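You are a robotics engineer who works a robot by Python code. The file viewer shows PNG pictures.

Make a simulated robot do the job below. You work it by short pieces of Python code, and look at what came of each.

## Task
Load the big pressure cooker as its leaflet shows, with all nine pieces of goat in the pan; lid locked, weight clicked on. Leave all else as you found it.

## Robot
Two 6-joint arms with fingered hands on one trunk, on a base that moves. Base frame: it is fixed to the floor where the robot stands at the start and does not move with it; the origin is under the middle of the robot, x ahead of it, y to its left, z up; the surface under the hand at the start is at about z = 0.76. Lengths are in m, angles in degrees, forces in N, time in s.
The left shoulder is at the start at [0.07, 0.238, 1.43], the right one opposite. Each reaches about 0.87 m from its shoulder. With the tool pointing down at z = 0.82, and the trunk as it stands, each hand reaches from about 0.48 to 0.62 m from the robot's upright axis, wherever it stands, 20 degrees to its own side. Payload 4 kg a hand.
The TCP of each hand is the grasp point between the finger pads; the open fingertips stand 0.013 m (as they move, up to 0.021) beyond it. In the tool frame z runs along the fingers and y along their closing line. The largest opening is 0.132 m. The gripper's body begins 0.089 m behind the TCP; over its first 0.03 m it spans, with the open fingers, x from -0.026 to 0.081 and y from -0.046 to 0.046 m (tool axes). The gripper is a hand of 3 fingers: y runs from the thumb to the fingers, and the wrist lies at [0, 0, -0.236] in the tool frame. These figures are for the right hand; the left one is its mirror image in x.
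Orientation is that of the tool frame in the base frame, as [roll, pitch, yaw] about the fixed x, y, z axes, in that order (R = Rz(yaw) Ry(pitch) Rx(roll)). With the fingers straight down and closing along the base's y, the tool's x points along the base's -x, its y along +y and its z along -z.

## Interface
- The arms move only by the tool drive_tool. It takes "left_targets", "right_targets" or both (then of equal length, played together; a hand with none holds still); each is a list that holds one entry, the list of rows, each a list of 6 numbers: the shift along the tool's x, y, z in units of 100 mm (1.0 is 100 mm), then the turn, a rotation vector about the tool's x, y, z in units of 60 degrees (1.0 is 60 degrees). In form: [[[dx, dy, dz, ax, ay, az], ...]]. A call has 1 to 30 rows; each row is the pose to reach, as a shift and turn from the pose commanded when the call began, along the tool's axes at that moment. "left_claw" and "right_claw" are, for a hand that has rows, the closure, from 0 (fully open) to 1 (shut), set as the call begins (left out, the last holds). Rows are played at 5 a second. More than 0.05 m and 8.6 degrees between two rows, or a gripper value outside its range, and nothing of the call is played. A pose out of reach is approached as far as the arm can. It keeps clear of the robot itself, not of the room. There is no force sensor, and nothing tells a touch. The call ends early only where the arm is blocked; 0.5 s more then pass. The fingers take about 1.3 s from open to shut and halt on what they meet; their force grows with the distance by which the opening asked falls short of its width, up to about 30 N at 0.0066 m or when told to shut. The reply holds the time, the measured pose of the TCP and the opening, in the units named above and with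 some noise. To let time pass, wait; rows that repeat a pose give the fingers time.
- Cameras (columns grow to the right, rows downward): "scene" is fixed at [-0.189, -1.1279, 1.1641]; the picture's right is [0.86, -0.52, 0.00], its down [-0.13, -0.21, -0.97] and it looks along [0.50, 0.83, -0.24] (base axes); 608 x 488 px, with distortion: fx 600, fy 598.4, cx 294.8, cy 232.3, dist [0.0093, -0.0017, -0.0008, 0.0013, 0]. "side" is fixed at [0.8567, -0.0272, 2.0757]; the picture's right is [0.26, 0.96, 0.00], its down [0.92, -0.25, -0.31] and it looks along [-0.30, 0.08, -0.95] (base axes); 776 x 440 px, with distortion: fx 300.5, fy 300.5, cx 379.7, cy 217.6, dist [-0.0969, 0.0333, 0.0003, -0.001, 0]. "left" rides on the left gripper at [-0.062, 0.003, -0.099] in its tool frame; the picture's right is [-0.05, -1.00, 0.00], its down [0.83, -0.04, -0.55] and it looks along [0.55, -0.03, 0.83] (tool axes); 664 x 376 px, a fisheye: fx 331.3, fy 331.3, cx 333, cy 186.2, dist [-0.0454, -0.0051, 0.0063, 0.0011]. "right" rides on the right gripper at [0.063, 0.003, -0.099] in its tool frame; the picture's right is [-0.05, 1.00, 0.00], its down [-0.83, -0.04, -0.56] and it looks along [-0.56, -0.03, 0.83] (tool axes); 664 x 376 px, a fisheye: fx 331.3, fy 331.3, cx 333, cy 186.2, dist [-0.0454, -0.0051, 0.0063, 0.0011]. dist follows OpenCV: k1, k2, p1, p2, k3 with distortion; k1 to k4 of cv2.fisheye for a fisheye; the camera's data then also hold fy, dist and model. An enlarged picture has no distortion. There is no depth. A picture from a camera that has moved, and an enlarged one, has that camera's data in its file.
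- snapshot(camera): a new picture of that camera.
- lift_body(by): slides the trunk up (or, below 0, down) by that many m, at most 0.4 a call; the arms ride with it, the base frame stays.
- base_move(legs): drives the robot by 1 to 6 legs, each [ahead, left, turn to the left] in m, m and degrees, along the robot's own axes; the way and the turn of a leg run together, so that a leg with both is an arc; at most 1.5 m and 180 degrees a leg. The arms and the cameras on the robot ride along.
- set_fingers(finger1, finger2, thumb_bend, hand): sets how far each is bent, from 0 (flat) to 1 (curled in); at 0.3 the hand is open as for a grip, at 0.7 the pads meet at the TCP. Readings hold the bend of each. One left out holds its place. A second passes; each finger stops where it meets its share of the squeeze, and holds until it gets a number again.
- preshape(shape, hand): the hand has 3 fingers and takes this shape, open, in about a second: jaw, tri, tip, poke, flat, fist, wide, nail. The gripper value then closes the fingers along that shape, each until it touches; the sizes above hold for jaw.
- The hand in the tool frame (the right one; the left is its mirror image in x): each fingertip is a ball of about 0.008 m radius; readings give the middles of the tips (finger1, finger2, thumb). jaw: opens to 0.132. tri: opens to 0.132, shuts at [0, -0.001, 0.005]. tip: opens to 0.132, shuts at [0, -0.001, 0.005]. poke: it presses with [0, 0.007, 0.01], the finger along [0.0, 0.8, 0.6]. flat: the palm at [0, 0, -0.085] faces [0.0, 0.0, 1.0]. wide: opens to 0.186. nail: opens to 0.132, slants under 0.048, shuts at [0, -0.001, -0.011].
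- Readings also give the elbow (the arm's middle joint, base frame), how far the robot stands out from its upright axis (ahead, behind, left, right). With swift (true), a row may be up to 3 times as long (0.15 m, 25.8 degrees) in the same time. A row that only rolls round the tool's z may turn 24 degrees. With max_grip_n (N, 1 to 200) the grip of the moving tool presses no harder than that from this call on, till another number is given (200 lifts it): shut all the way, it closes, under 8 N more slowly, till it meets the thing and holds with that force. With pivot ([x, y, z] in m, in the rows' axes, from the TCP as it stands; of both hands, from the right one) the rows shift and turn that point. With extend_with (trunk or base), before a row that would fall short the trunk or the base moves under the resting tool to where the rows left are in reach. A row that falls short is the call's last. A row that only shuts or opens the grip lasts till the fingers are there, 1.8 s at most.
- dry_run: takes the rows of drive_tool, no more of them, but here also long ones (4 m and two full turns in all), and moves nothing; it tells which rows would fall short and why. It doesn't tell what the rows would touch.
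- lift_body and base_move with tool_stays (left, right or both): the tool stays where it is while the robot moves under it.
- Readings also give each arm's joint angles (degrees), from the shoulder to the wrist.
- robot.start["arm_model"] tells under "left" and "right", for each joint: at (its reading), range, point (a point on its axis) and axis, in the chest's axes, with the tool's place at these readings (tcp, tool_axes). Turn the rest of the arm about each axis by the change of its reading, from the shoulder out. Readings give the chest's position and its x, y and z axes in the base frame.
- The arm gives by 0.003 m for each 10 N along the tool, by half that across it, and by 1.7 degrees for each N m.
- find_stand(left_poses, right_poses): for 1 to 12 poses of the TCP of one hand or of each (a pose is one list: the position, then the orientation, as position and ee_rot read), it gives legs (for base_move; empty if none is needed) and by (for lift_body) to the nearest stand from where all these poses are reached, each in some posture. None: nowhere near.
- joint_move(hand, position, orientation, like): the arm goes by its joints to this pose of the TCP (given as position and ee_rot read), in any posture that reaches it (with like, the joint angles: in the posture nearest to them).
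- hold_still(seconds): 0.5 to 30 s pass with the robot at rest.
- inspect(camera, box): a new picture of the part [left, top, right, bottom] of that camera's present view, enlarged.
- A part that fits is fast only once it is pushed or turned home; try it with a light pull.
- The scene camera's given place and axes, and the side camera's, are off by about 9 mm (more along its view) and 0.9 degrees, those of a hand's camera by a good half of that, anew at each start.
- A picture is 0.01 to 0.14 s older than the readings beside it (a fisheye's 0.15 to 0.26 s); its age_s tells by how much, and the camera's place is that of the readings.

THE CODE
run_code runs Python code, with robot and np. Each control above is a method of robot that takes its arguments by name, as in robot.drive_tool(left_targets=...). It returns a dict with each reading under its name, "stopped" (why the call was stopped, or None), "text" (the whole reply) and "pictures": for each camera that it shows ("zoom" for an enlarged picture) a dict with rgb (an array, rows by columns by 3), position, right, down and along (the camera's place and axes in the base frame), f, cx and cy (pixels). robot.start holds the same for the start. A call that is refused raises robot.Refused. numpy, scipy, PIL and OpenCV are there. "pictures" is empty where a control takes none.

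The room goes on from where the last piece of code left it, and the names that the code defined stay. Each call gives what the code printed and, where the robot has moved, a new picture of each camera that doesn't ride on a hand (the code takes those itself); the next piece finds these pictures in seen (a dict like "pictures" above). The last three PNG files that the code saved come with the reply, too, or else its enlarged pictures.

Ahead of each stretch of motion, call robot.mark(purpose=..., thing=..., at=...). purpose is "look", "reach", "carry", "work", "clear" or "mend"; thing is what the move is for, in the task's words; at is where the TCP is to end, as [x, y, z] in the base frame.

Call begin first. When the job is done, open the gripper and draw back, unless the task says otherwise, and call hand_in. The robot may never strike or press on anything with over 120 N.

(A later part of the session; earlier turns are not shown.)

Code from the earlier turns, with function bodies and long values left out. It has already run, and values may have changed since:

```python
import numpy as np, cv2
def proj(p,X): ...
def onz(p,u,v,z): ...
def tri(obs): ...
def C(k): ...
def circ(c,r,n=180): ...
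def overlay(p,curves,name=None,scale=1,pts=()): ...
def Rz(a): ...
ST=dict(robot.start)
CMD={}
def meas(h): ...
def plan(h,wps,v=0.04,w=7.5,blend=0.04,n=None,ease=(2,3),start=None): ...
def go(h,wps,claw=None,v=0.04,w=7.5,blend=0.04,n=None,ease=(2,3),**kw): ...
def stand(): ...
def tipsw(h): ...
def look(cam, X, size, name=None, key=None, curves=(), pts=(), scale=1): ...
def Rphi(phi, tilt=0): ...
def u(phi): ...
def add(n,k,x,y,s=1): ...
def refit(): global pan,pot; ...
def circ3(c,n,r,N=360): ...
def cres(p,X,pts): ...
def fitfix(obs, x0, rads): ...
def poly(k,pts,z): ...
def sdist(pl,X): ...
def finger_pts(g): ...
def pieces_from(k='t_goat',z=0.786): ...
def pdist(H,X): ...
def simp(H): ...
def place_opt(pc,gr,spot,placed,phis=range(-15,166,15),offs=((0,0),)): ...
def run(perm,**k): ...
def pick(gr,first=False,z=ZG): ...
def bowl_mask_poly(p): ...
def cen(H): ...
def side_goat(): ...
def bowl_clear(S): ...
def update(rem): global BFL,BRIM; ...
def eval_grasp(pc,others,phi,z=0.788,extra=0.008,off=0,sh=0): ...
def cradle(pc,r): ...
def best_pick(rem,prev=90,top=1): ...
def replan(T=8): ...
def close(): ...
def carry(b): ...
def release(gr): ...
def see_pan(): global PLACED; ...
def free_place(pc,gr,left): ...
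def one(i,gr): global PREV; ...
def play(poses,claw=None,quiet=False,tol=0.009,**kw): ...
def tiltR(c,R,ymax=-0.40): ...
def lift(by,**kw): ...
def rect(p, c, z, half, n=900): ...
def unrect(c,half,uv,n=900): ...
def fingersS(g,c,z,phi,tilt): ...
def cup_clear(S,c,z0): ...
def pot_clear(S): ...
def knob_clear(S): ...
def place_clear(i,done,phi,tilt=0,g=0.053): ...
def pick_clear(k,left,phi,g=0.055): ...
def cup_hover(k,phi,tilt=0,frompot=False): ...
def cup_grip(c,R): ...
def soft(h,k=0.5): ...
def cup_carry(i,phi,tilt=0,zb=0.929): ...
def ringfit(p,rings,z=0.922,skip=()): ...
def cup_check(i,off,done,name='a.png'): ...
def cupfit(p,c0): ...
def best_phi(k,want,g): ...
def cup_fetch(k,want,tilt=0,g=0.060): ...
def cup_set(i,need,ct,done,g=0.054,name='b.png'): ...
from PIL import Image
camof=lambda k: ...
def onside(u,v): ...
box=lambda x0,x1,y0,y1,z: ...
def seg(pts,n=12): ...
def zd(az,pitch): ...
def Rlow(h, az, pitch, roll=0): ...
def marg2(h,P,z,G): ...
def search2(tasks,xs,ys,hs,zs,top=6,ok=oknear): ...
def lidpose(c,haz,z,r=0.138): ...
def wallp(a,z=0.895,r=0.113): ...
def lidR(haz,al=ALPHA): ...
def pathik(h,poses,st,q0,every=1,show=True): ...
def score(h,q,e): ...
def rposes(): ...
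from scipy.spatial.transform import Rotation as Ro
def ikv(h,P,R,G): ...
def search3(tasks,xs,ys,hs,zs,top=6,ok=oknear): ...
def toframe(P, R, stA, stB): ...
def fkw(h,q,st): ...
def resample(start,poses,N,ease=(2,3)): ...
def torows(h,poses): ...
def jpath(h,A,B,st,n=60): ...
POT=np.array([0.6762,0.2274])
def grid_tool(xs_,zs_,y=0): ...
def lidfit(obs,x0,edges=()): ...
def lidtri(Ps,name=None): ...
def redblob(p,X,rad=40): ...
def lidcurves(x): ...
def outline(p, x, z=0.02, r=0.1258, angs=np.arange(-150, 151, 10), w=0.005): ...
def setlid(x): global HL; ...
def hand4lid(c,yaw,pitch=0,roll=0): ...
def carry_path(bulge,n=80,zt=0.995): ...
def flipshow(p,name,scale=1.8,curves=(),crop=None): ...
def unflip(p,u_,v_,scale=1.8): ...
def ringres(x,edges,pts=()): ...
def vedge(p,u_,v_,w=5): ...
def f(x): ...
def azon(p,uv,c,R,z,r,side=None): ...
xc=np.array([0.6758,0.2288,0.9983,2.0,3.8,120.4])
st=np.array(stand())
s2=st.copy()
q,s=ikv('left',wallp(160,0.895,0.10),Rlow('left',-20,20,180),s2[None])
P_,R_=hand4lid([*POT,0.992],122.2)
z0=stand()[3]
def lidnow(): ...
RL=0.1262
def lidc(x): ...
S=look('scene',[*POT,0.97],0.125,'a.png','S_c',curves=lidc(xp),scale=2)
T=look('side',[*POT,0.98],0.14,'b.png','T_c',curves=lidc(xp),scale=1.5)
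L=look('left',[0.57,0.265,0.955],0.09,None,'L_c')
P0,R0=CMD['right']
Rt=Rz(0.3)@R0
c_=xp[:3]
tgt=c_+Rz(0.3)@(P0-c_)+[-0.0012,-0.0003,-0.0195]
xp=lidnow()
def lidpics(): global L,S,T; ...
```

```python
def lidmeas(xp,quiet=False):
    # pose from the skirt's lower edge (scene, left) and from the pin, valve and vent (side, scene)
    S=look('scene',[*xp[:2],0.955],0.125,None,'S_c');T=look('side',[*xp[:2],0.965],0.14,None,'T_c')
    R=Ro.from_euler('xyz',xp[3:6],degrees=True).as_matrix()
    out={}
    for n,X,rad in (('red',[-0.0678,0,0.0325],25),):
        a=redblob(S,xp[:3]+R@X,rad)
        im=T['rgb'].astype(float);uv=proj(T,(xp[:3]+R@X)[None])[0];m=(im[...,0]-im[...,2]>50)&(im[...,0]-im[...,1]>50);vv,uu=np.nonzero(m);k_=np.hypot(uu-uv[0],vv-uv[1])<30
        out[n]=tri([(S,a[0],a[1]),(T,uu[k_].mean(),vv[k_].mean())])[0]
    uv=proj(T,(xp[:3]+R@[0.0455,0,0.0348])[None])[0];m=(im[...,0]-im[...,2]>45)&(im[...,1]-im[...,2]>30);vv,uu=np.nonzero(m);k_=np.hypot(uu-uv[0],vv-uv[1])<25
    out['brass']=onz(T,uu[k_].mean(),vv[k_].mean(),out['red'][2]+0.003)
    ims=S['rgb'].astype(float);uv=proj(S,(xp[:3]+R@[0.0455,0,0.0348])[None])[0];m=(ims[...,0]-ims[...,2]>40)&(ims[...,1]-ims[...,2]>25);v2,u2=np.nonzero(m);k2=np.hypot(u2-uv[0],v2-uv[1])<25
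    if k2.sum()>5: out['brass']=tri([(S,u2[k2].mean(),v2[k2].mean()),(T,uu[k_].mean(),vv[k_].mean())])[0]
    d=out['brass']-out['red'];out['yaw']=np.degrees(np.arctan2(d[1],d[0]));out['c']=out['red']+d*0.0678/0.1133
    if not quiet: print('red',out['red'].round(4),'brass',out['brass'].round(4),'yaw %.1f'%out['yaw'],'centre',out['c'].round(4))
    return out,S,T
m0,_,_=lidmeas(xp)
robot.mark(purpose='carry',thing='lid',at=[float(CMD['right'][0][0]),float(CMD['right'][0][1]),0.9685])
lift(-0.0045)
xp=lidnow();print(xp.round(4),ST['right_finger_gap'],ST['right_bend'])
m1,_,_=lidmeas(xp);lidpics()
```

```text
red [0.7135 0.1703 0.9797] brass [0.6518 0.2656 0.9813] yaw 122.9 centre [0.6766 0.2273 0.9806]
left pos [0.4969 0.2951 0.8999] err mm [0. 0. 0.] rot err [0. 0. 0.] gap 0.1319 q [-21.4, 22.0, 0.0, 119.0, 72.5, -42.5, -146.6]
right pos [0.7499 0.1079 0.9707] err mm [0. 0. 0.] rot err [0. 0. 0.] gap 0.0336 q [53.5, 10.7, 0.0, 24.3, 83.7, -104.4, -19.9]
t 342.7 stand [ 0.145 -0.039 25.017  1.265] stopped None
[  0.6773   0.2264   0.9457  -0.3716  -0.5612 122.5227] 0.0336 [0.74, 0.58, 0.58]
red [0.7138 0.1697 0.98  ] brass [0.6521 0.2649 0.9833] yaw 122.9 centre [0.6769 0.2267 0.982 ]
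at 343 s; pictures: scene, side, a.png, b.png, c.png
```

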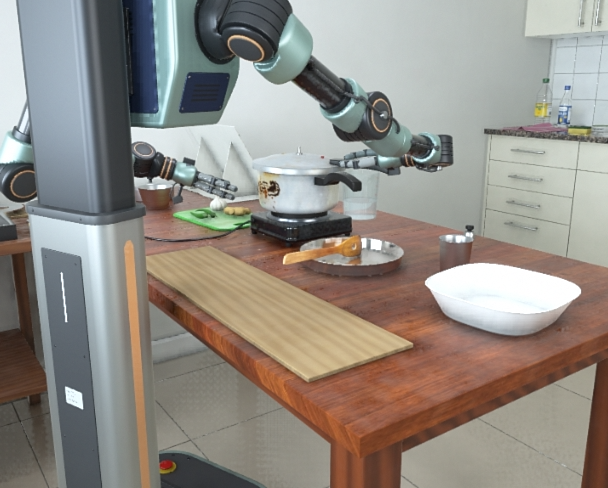

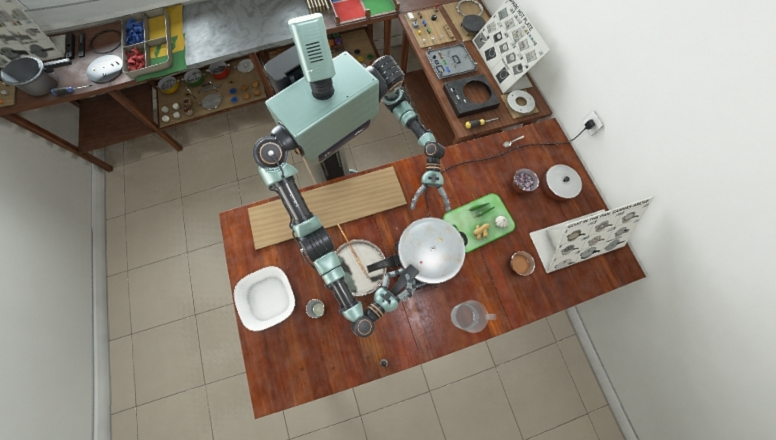

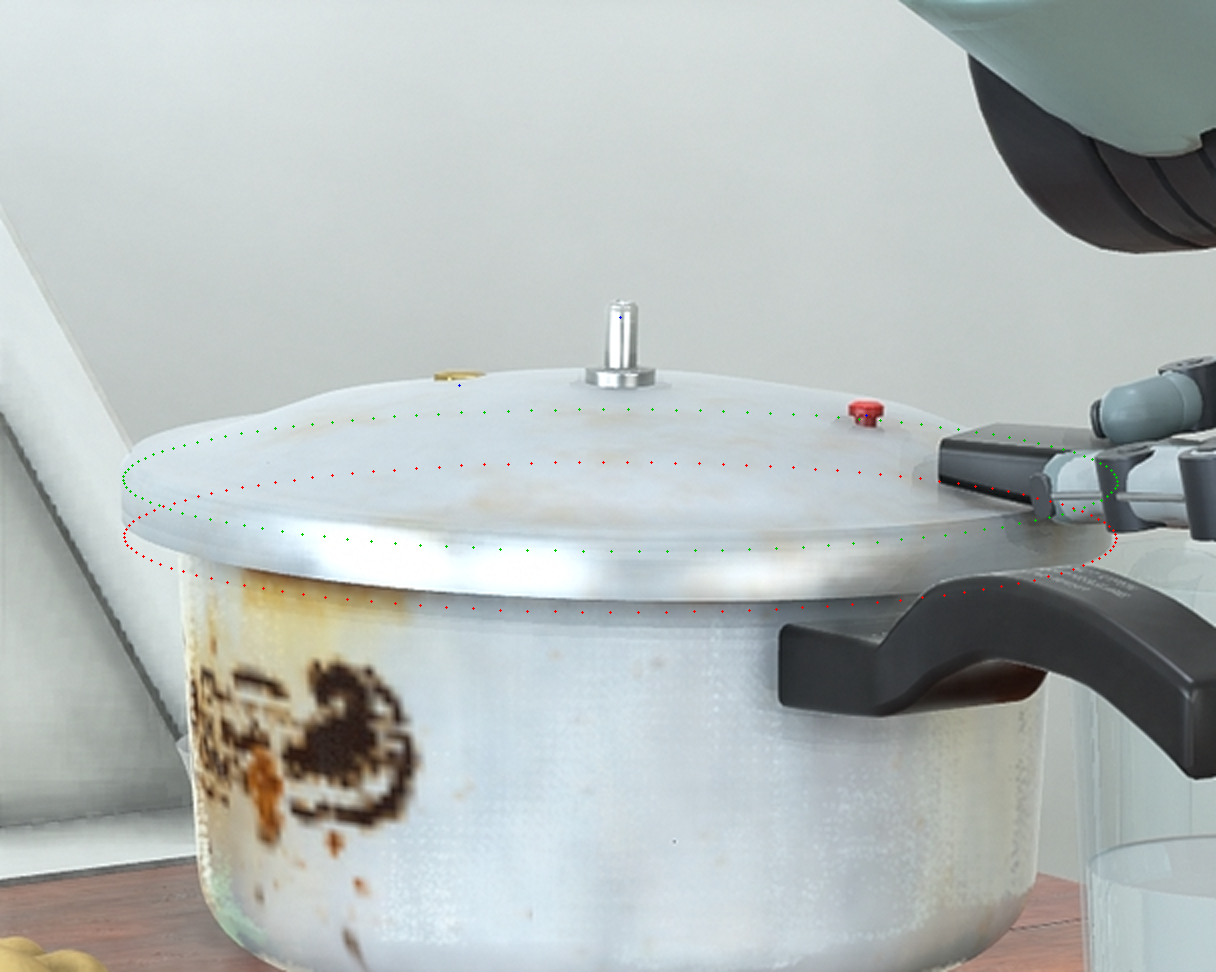

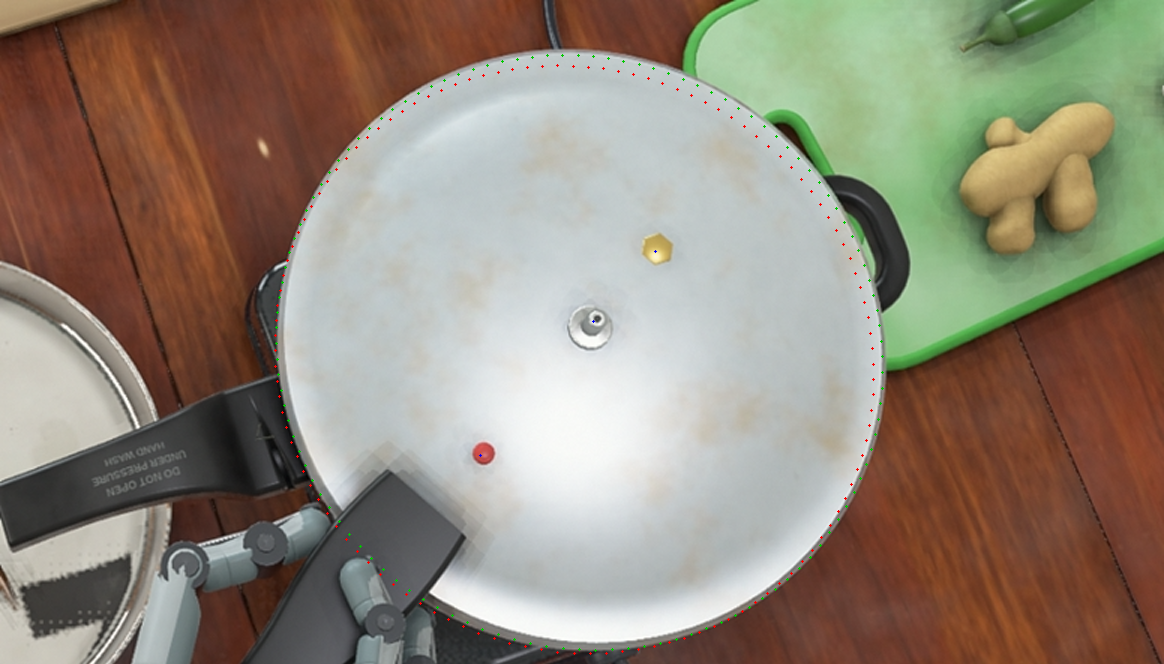

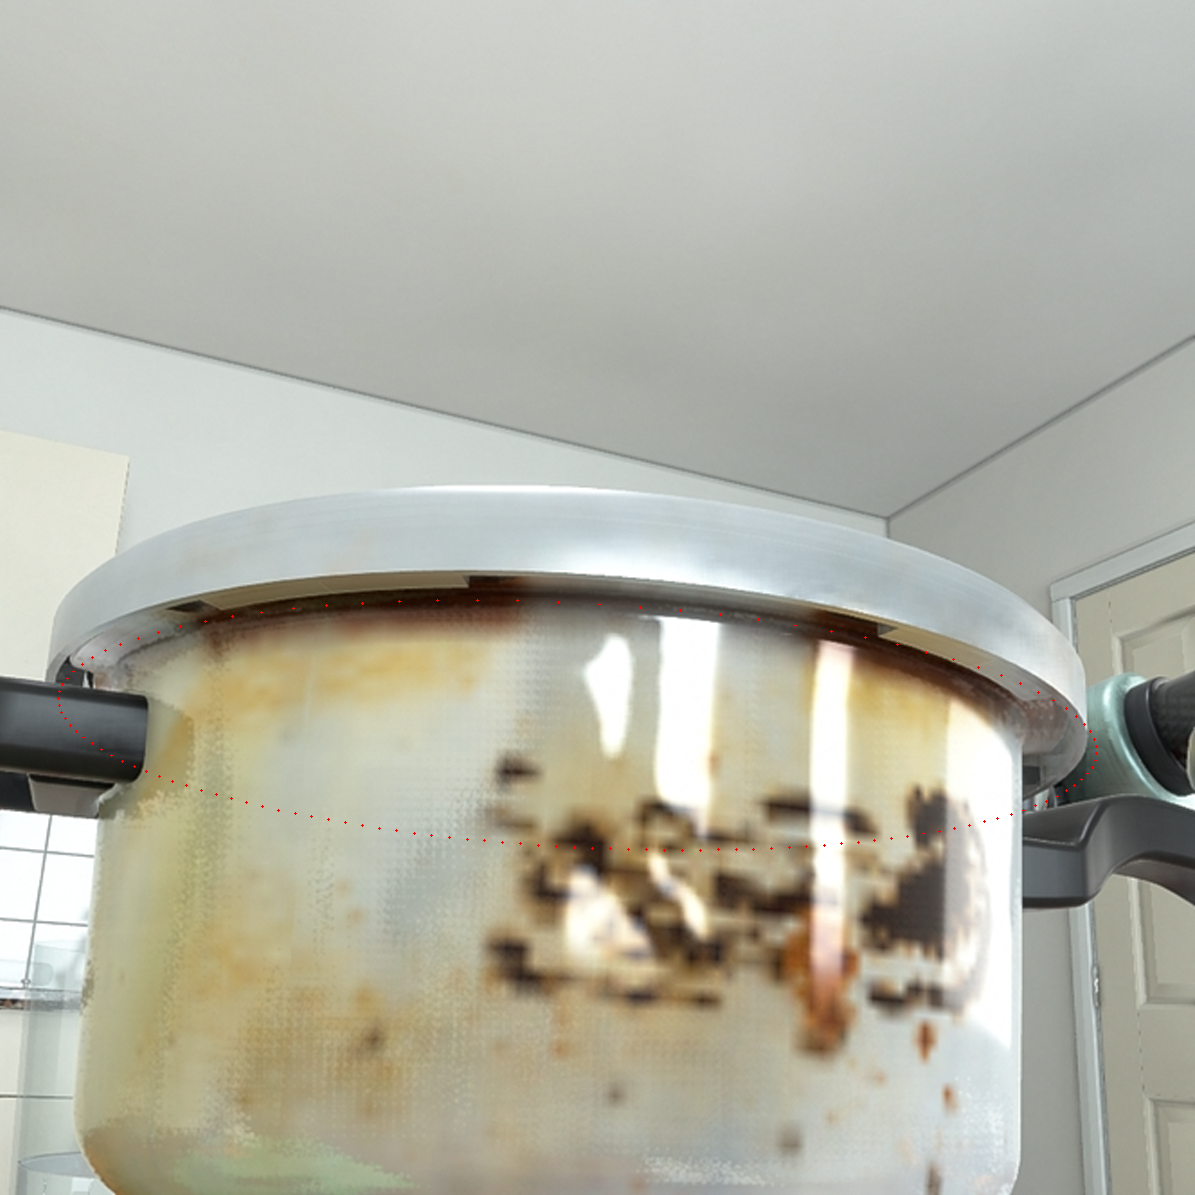

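```python
CMD['right']=(tgt+[0,0,-0.0047],Rt)
ax=np.array([-np.sin(np.radians(122.5)),np.cos(np.radians(122.5)),0])
Pn=tgt+[0,0,-0.0008];Rn=Ro.from_rotvec(np.radians(1.5)*ax).as_matrix()@Rt
print('alpha',np.degrees(np.arcsin(-Rn[2,2])))
RB=Rlow('left',-20,20,180);PB=wallp(160,0.895,0.0995)+0.0035*RB[:,1]
tp=PB+np.array([[-0.012,0.074,0.005],[0.012,0.074,0.005],[0,-0.075,0.004]])@RB.T;print(np.linalg.norm(tp[:,:2]-POT,axis=1)-0.118,tp[:,2])
pl=plan('left',[(PB,RB)],v=0.016,ease=(2,4));pr_=plan('right',[(Pn,Rn)],v=0.0015,w=0.6,ease=(1,2))
robot.mark(purpose='reach',thing='pressure cooker pot',at=[float(v) for v in PB])
play({'left':pl,'right':pr_})
print(np.linalg.norm(tipsw('left')[:,:2]-POT,axis=1)-0.118,ST['left_bend'],ST['right_bend'])
xp=np.array([0.6766,0.2273,0.947,0,0,122.8]);m2,_,_=lidmeas(xp)
S=look('scene',[*POT,0.93],0.14,'a.png','S_c',curves=lidc(xp),scale=2)
b=robot.snapshot(camera='left')['pictures']['left'];Image.fromarray(cv2.resize(b['rgb'][::-1,::-1],None,fx=1.8,fy=1.8,interpolation=cv2.INTER_CUBIC)).save('b.png')
L=look('left',[0.565,0.268,0.945],0.075,None,'L_c');flipshow(L,'c.png',1.8)
```

```text
alpha 11.285252069171353
[0.0077 0.0013 0.0015] [0.882  0.9046 0.8936]
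left pos [0.5808 0.2576 0.8955] err mm [-0.7 -0.5  0.5] rot err [0.  0.  0.1] gap 0.1319 q [-9.3, 1.1, 0.0, 110.7, 55.8, -53.9, -148.4]
right pos [0.7488 0.1088 0.9734] err mm [ 0.5 -0.4  1.6] rot err [0.5 0.1 0.5] gap 0.0332 q [51.7, 10.7, 0.0, 29.4, 83.2, -104.4, -16.9]
t 344.7 stand [ 0.146 -0.04  25.025  1.265] stopped None
[0.0075 0.0024 0.0016] [0.3, 0.3, 0.3] [0.75, 0.58, 0.58]
red [0.7132 0.17   0.9794] brass [0.6513 0.2651 0.9797] yaw 123.1 centre [0.6761 0.2269 0.9796]
at 345 s; pictures: scene, side, a.png, b.png, c.png
```

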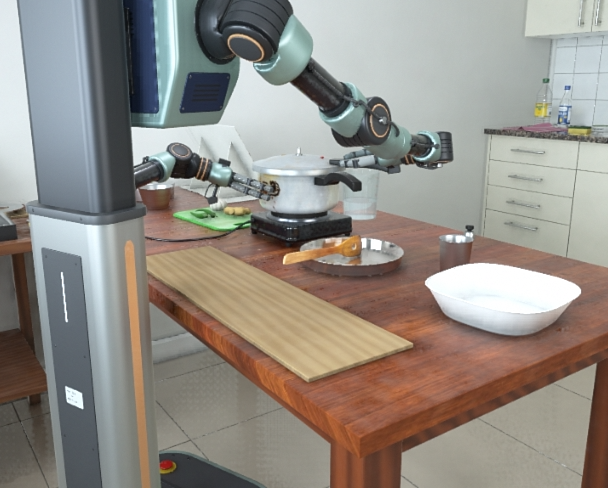

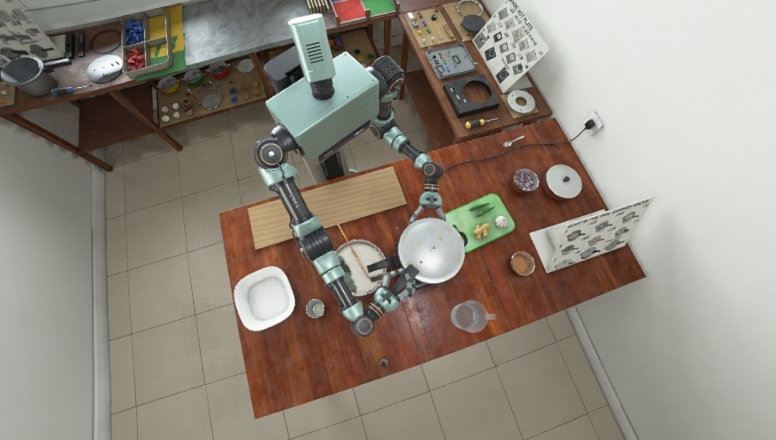

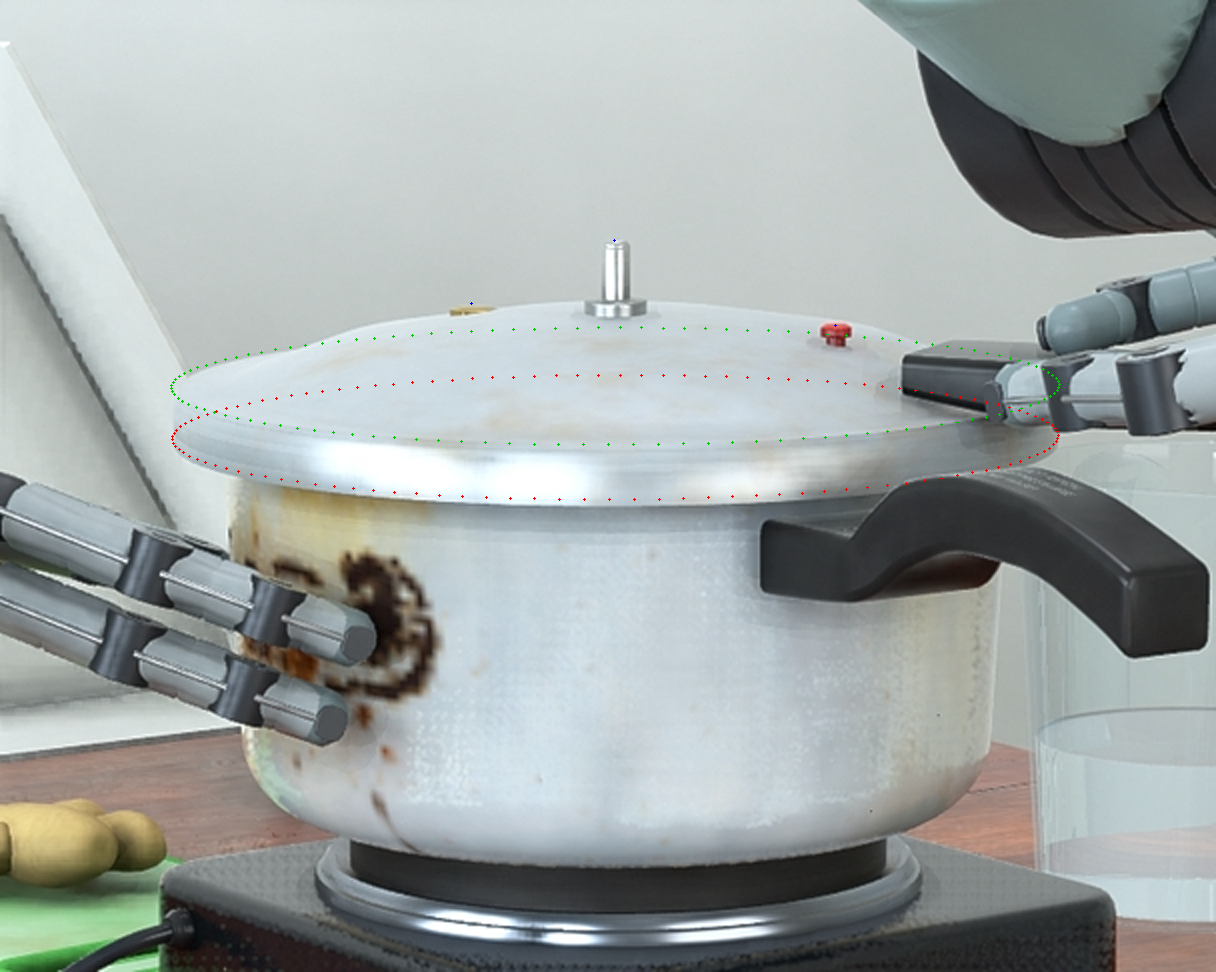

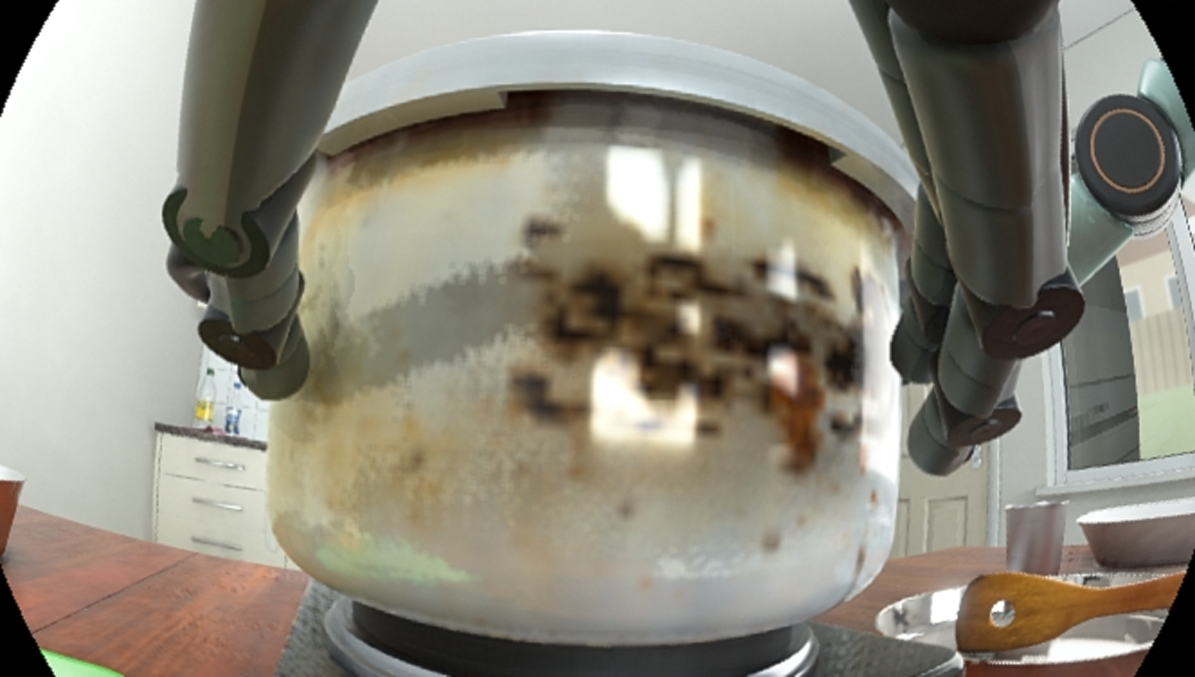

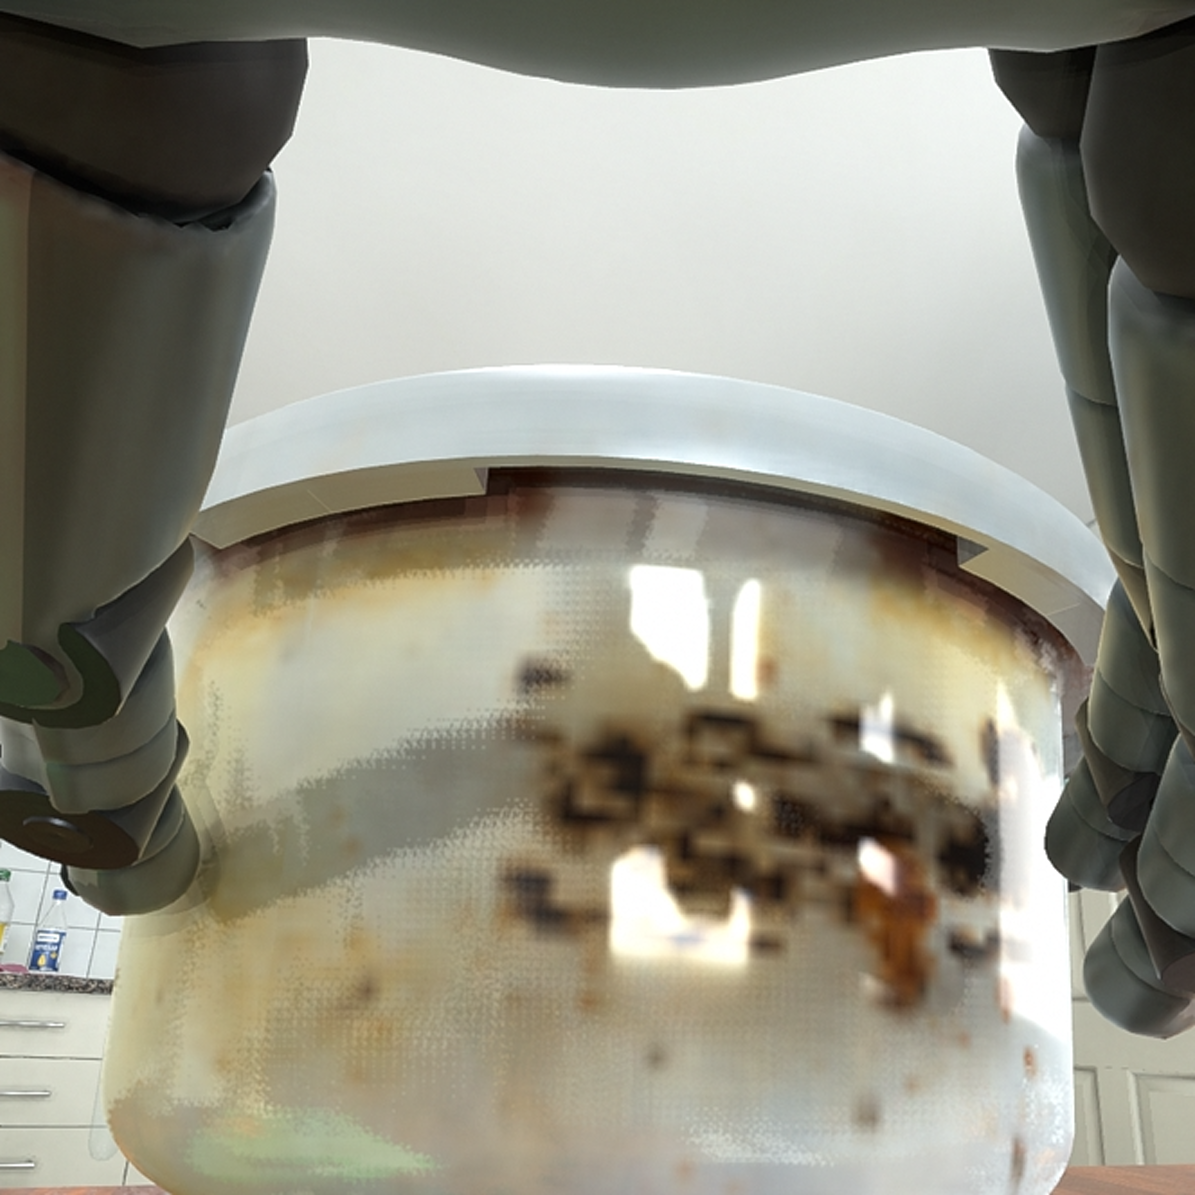

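```python
CEN=np.array([0.6762,0.2271,0])
def arc(start,a0,a1,n,ease=(1,2)):
    k_=np.arange(n);pr=np.cumsum(np.minimum(1,np.minimum((k_+1)/(ease[0]+.5),(n-k_)/(ease[1]+.5))));pr/=pr[-1]
    return [(CEN+Rz(a)@(start[0]-CEN),Rz(a)@start[1]) for a in a0+(a1-a0)*pr]
TS=(CMD['right'][0].copy(),CMD['right'][1].copy())
pr_=arc(TS,0,-12,8)
pl=[(PB+0.0012*k_*zd(-20,0),RB) for k_ in (1,2)]
robot.mark(purpose='work',thing='lid',at=[float(v) for v in pr_[-1][0]])
play({'left':pl,'right':pr_})
print(np.linalg.norm(tipsw('left')[:,:2]-POT,axis=1)-0.118,ST['left_bend'],ST['right_bend'])
xp=np.array([0.6762,0.2271,0.9455,0,0,111]);m3,_,_=lidmeas(xp)
S=look('scene',[*POT,0.93],0.14,'a.png','S_c',curves=lidc(xp),scale=2)
T=look('side',[0.68,0.15,0.965],0.2,'b.png','T_c',curves=lidc(xp)+[[[0.6669,-0.0247,0.9415],[0.6938,-0.0235,0.9409]]],scale=1.6)
L=look('left',[0.565,0.268,0.945],0.075,None,'L_c');flipshow(L,'c.png',1.8)
```

```text
left pos [0.583  0.2563 0.8946] err mm [-0.8 -1.  -0.4] rot err [ 0.  -0.   0.3] gap 0.1319 q [-9.0, 0.5, 0.0, 110.3, 55.3, -53.8, -148.7]
right pos [0.7225 0.0947 0.9715] err mm [ 0.3 -2.1 -0.3] rot err [0.5 0.3 0.4] gap 0.0342 q [28.6, 14.4, 0.0, 68.1, 92.1, -91.7, 2.1]
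t 346.7 stand [ 0.147 -0.039 25.017  1.265] stopped None
[ 0.0056  0.0006 -0.0005] [0.3, 0.3, 0.29] [0.75, 0.57, 0.58]
code122:6: RuntimeWarning: Mean of empty slice.
  return uu[k_].mean(),vv[k_].mean(),k_.sum()
numpy/_core/_methods.py:144: RuntimeWarning: invalid value encountered in scalar divide
  ret = ret.dtype.type(ret / rcount)
red [nan nan nan] brass [0.6581 0.267  0.9797] yaw nan centre [nan nan nan]
at 347 s; pictures: scene, side, a.png, b.png, c.png
```

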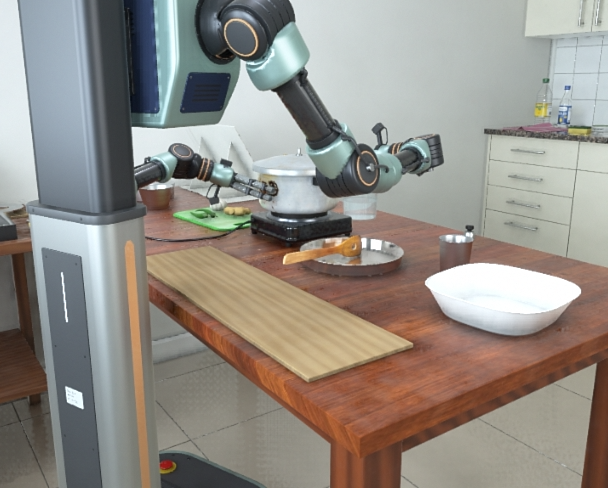

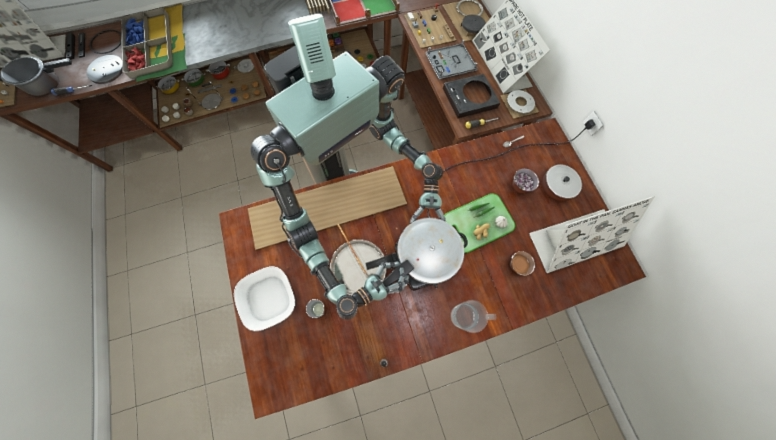

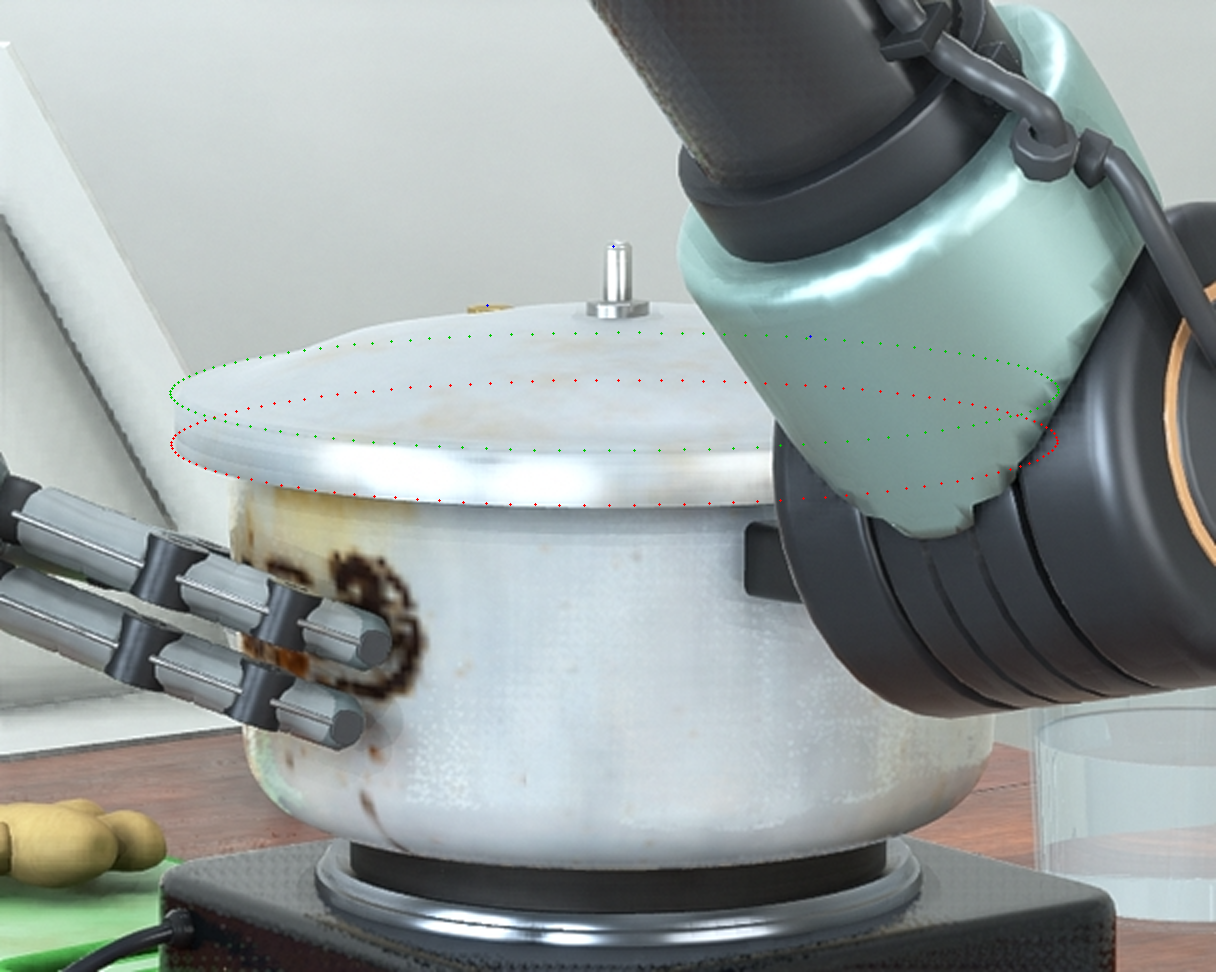

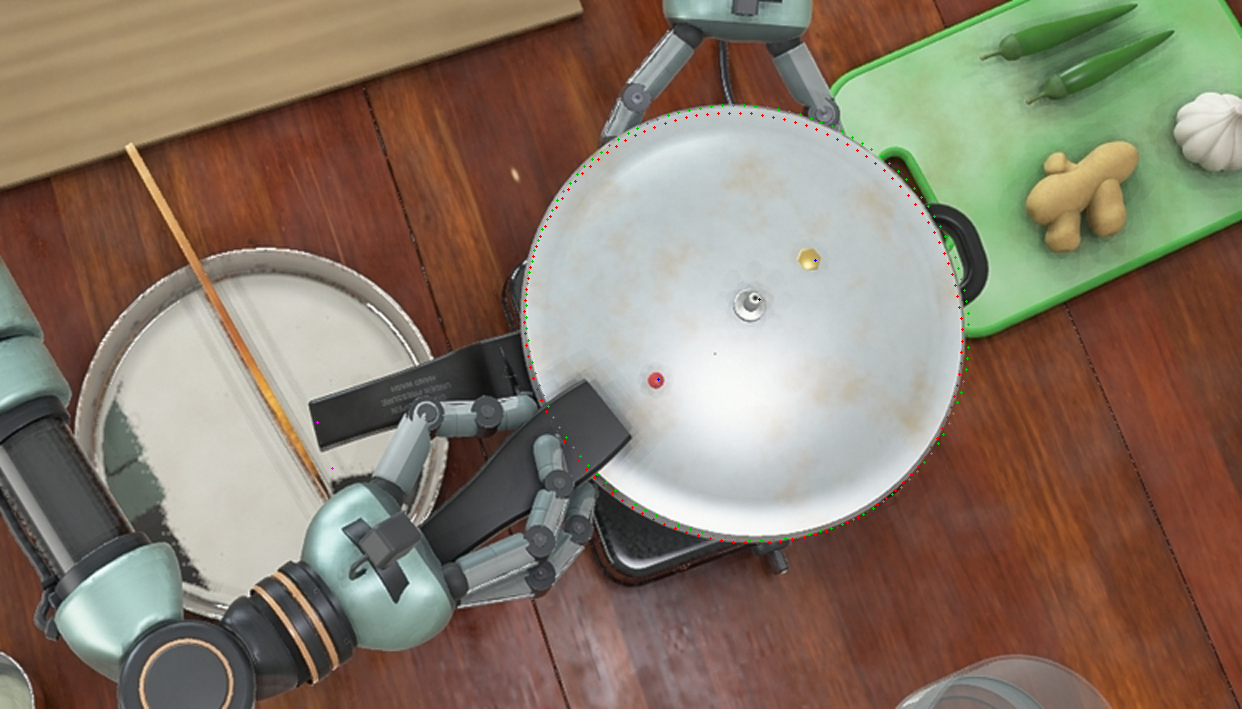

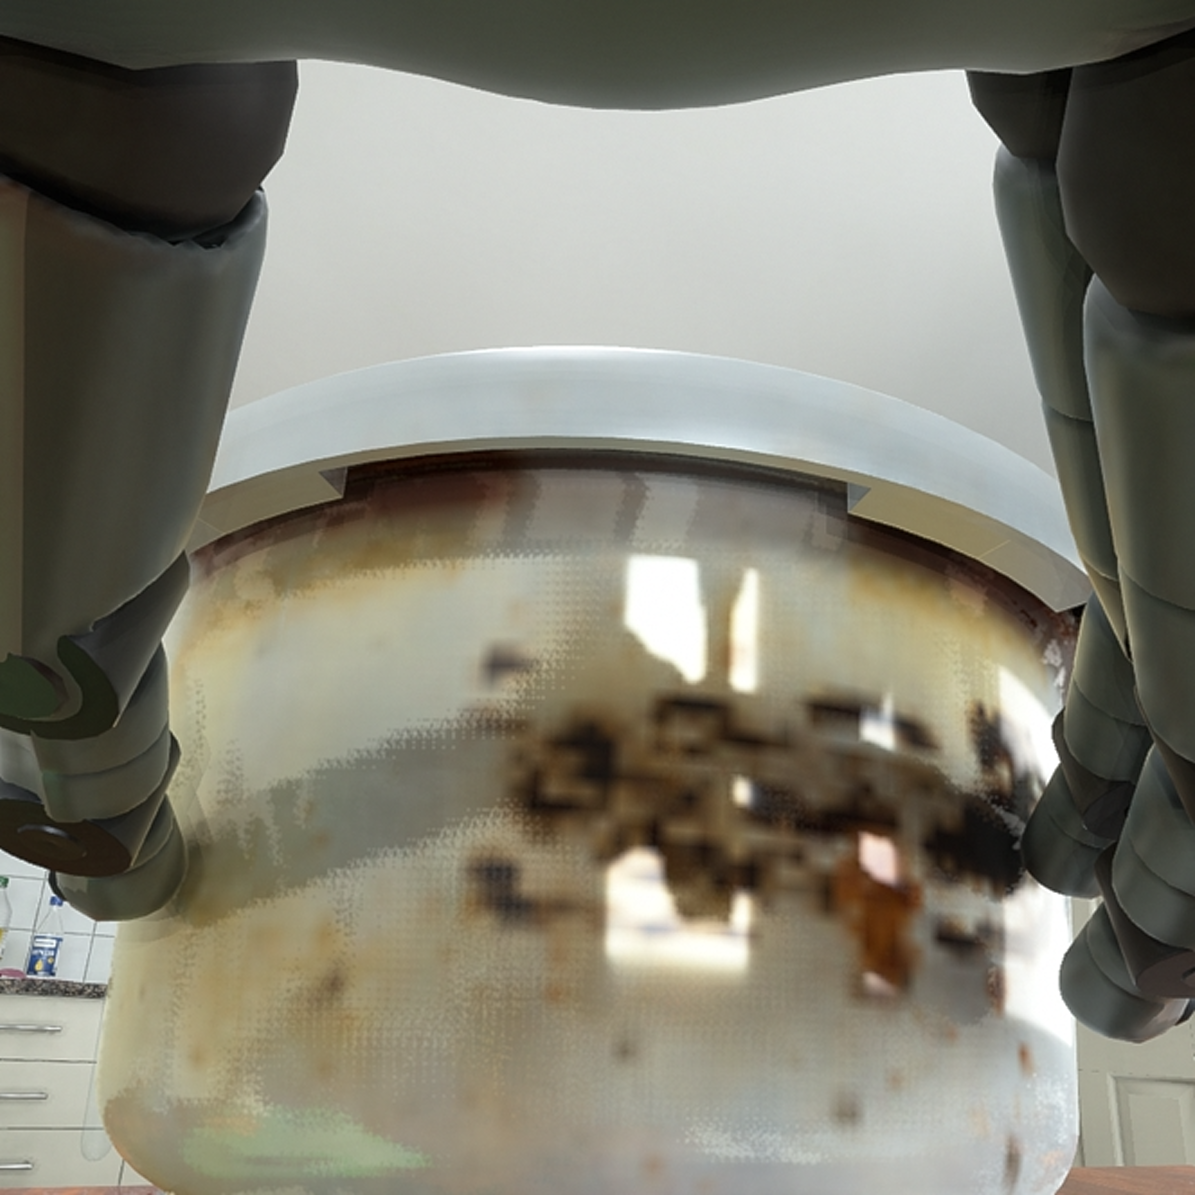

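```python
T=C('T_c');k=1.6
rp=onz(T,655/k,380/k,0.9794);bp=onz(T,808/k,259/k,0.9797);d=bp-rp;print('lid yaw',np.degrees(np.arctan2(d[1],d[0])),(rp+d*0.0678/0.1133).round(4))
t1=onz(T,310/k,403/k,0.9412);t2=onz(T,321/k,449/k,0.9412);tm=(t1+t2)/2;print('pot handle',tm.round(4),np.degrees(np.arctan2(tm[1]-0.2268,tm[0]-0.6762)))
def zl(X,size,name):
    p=look('left',X,size,None,'L_z');im=p['rgb'].astype(np.float32);im=255*(im/255)**0.55
    Image.fromarray(cv2.resize(im.astype(np.uint8),None,fx=1.5,fy=1.5,interpolation=cv2.INTER_CUBIC)[::-1,::-1]).save(name);return p
pz=zl(wallp(176,0.948,0.12),0.022,'a.png')
pz2=zl(wallp(148,0.948,0.12),0.022,'b.png')
print(ST['right_joint angles'],meas('right')[0],CMD['right'][0])
```

```text
lid yaw 112.1158708295607 [0.6755 0.2245 0.9796]
pot handle [ 0.6687 -0.0262  0.9412] -91.69415930763293
[28.6, 14.4, 0.0, 68.1, 92.1, -91.7, 2.1] [0.7225 0.0947 0.9715] [0.7222 0.0968 0.9718]
at 347 s; pictures: a.png, b.png
```

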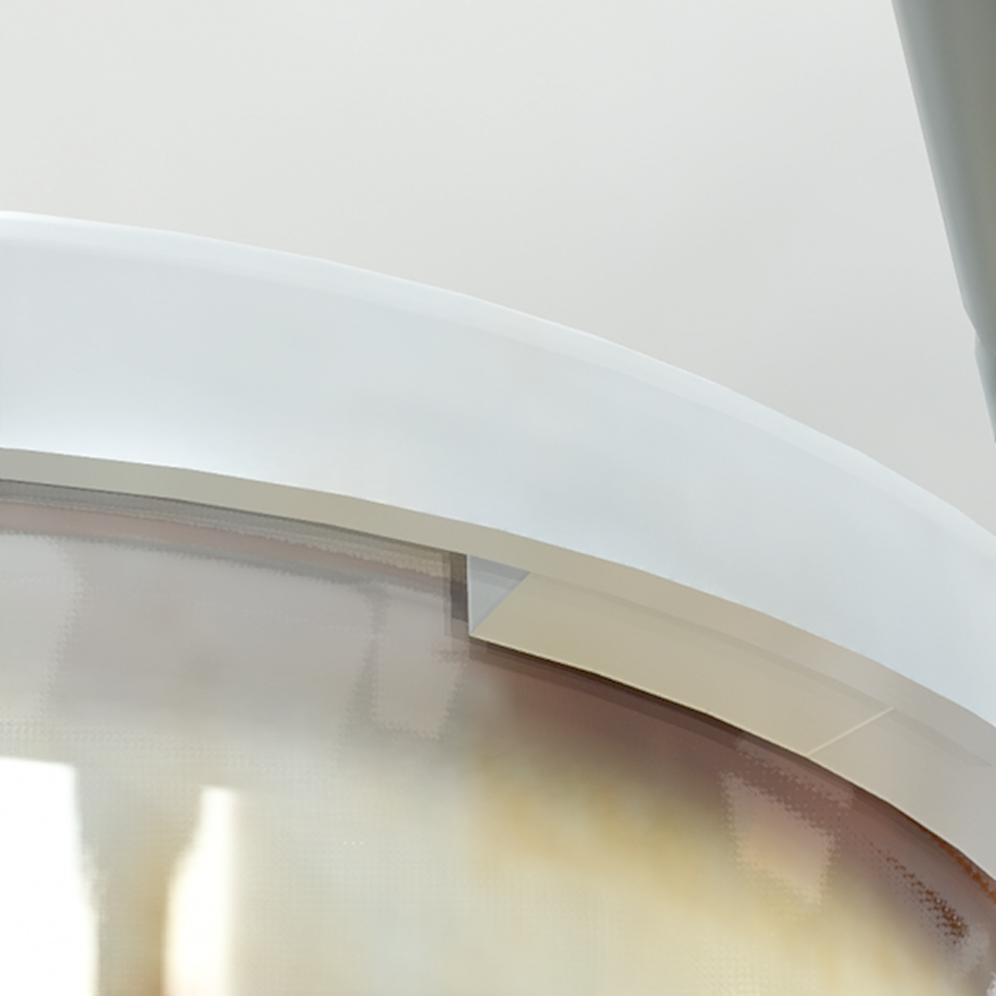

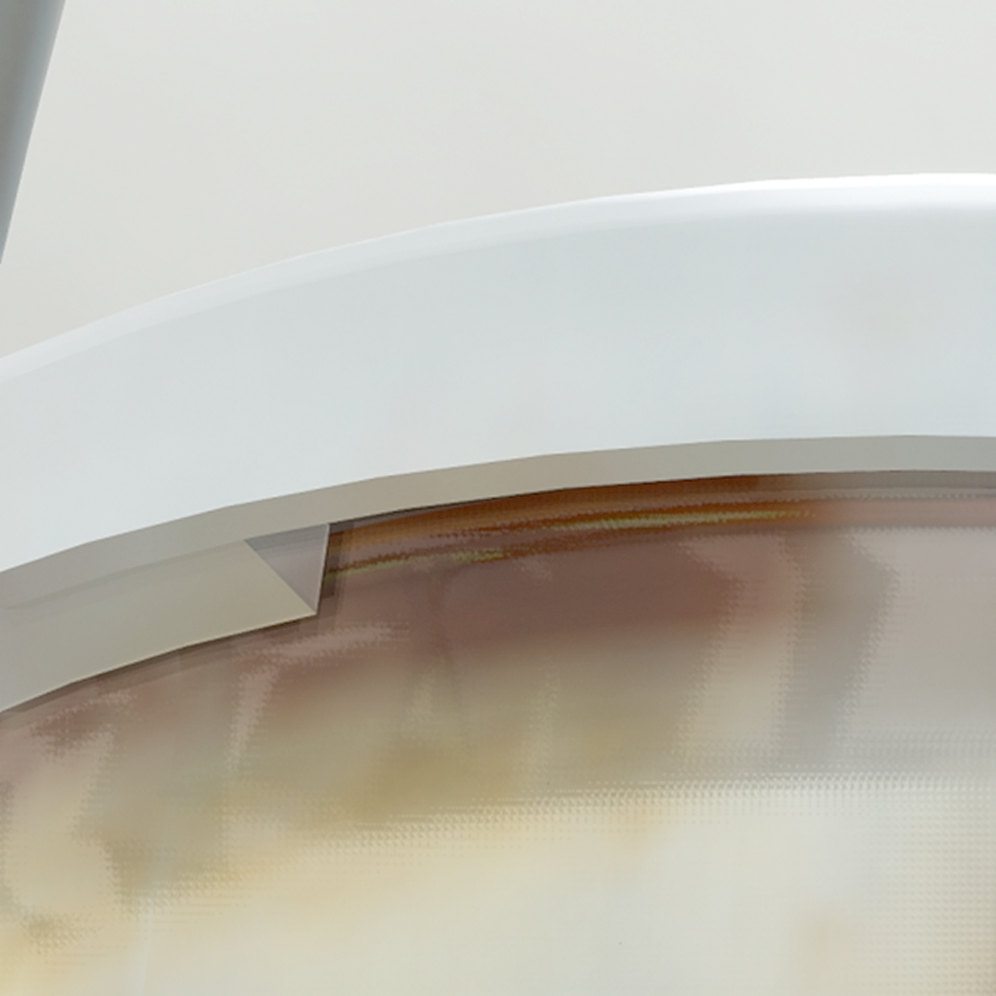

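```python
def potlid(yaw_guess,potaz_guess=None,name='b.png'):
    T=look('side',[0.68,0.17,0.965],0.2,None,'T_c');im=T['rgb'].astype(float)
    xp=np.array([0.6762,0.2271,0.9455,0,0,yaw_guess]);R=Rz(yaw_guess)
    uv=proj(T,(xp[:3]+R@[-0.0678,0,0.0338])[None])[0];m=(im[...,0]-im[...,2]>50)&(im[...,0]-im[...,1]>50);vv,uu=np.nonzero(m);k_=np.hypot(uu-uv[0],vv-uv[1])<28
    rp=onz(T,uu[k_].mean(),vv[k_].mean(),0.9794)
    uv=proj(T,(xp[:3]+R@[0.0455,0,0.0348])[None])[0];m=(im[...,0]-im[...,2]>45)&(im[...,1]-im[...,2]>30);vv,uu=np.nonzero(m);k_=np.hypot(uu-uv[0],vv-uv[1])<22
    bp=onz(T,uu[k_].mean(),vv[k_].mean(),0.9797);d=bp-rp;c=rp+d*0.0678/0.1133
    # helper handle: dark pixels in a ring beyond the lid
    ang=np.arange(55,125,0.25);A,Rr_=np.meshgrid(np.radians(ang),np.arange(0.139,0.146,0.001))
    X=np.stack([c[0]+Rr_*np.cos(A),c[1]+Rr_*np.sin(A),np.full_like(A,0.933)],-1);q=proj(T,X.reshape(-1,3)).reshape(*A.shape,2).astype(np.float32)
    pol=cv2.remap(T['rgb'],q[...,0],q[...,1],cv2.INTER_LINEAR).astype(int);dk=((pol.max(2)-pol.min(2))<14)&(pol.max(2)<110)
    ha=np.degrees(A[dk]).mean() if dk.any() else np.nan
    yaw=np.degrees(np.arctan2(d[1],d[0]));print('lid yaw %.1f centre %s helper az %.1f'%(yaw,c[:2].round(4),ha))
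    if name: overlay(T,[],name,1.6)
    return yaw,c,ha
y_a,c_a,h_a=potlid(112,name=None)
pr_=arc(TS,-12,-21,7);sh=0.0045*zd(105,0)
pr_=[(P+sh*min(1,(i+1)/2),R) for i,(P,R) in enumerate(pr_)]
PB1=CMD['left'][0].copy();pl=[(PB1+0.001*k_*zd(-20,0),RB) for k_ in (1,2)]
robot.mark(purpose='work',thing='lid',at=[float(v) for v in pr_[-1][0]])
play({'left':pl,'right':pr_})
print(np.linalg.norm(tipsw('left')[:,:2]-POT,axis=1)-0.118,ST['left_bend'],ST['right_bend'])
y_b,c_b,h_b=potlid(104);print('relative turn',(y_b-y_a)-(h_b-h_a))
S=look('scene',[*POT,0.93],0.14,'a.png','S_c',curves=lidc(xp),scale=2)
L=look('left',[0.565,0.268,0.945],0.075,None,'L_c');flipshow(L,'c.png',1.8)
```

```text
lid yaw 112.0 centre [0.6752 0.2247] helper az 93.2
left pos [0.5827 0.2565 0.8948] err mm [-2.9 -0.1 -0.2] rot err [0.1 0.1 0.1] gap 0.1322 q [-8.9, 0.6, 0.0, 110.2, 55.4, -53.9, -148.7]
right pos [0.7    0.0901 0.9715] err mm [-0.1 -5.4 -0.3] rot err [0.3 0.  0.6] gap 0.0349 q [17.3, 15.9, 0.0, 84.6, 92.1, -80.7, 9.4]
t 348.6 stand [ 0.146 -0.04  25.03   1.266] stopped None
[0.006  0.0014 0.0005] [0.3, 0.29, 0.29] [0.74, 0.57, 0.58]
lid yaw 104.7 centre [0.6722 0.225 ] helper az 90.3
relative turn -4.408272995588675
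at 349 s; pictures: scene, side, b.png, a.png, c.png
```

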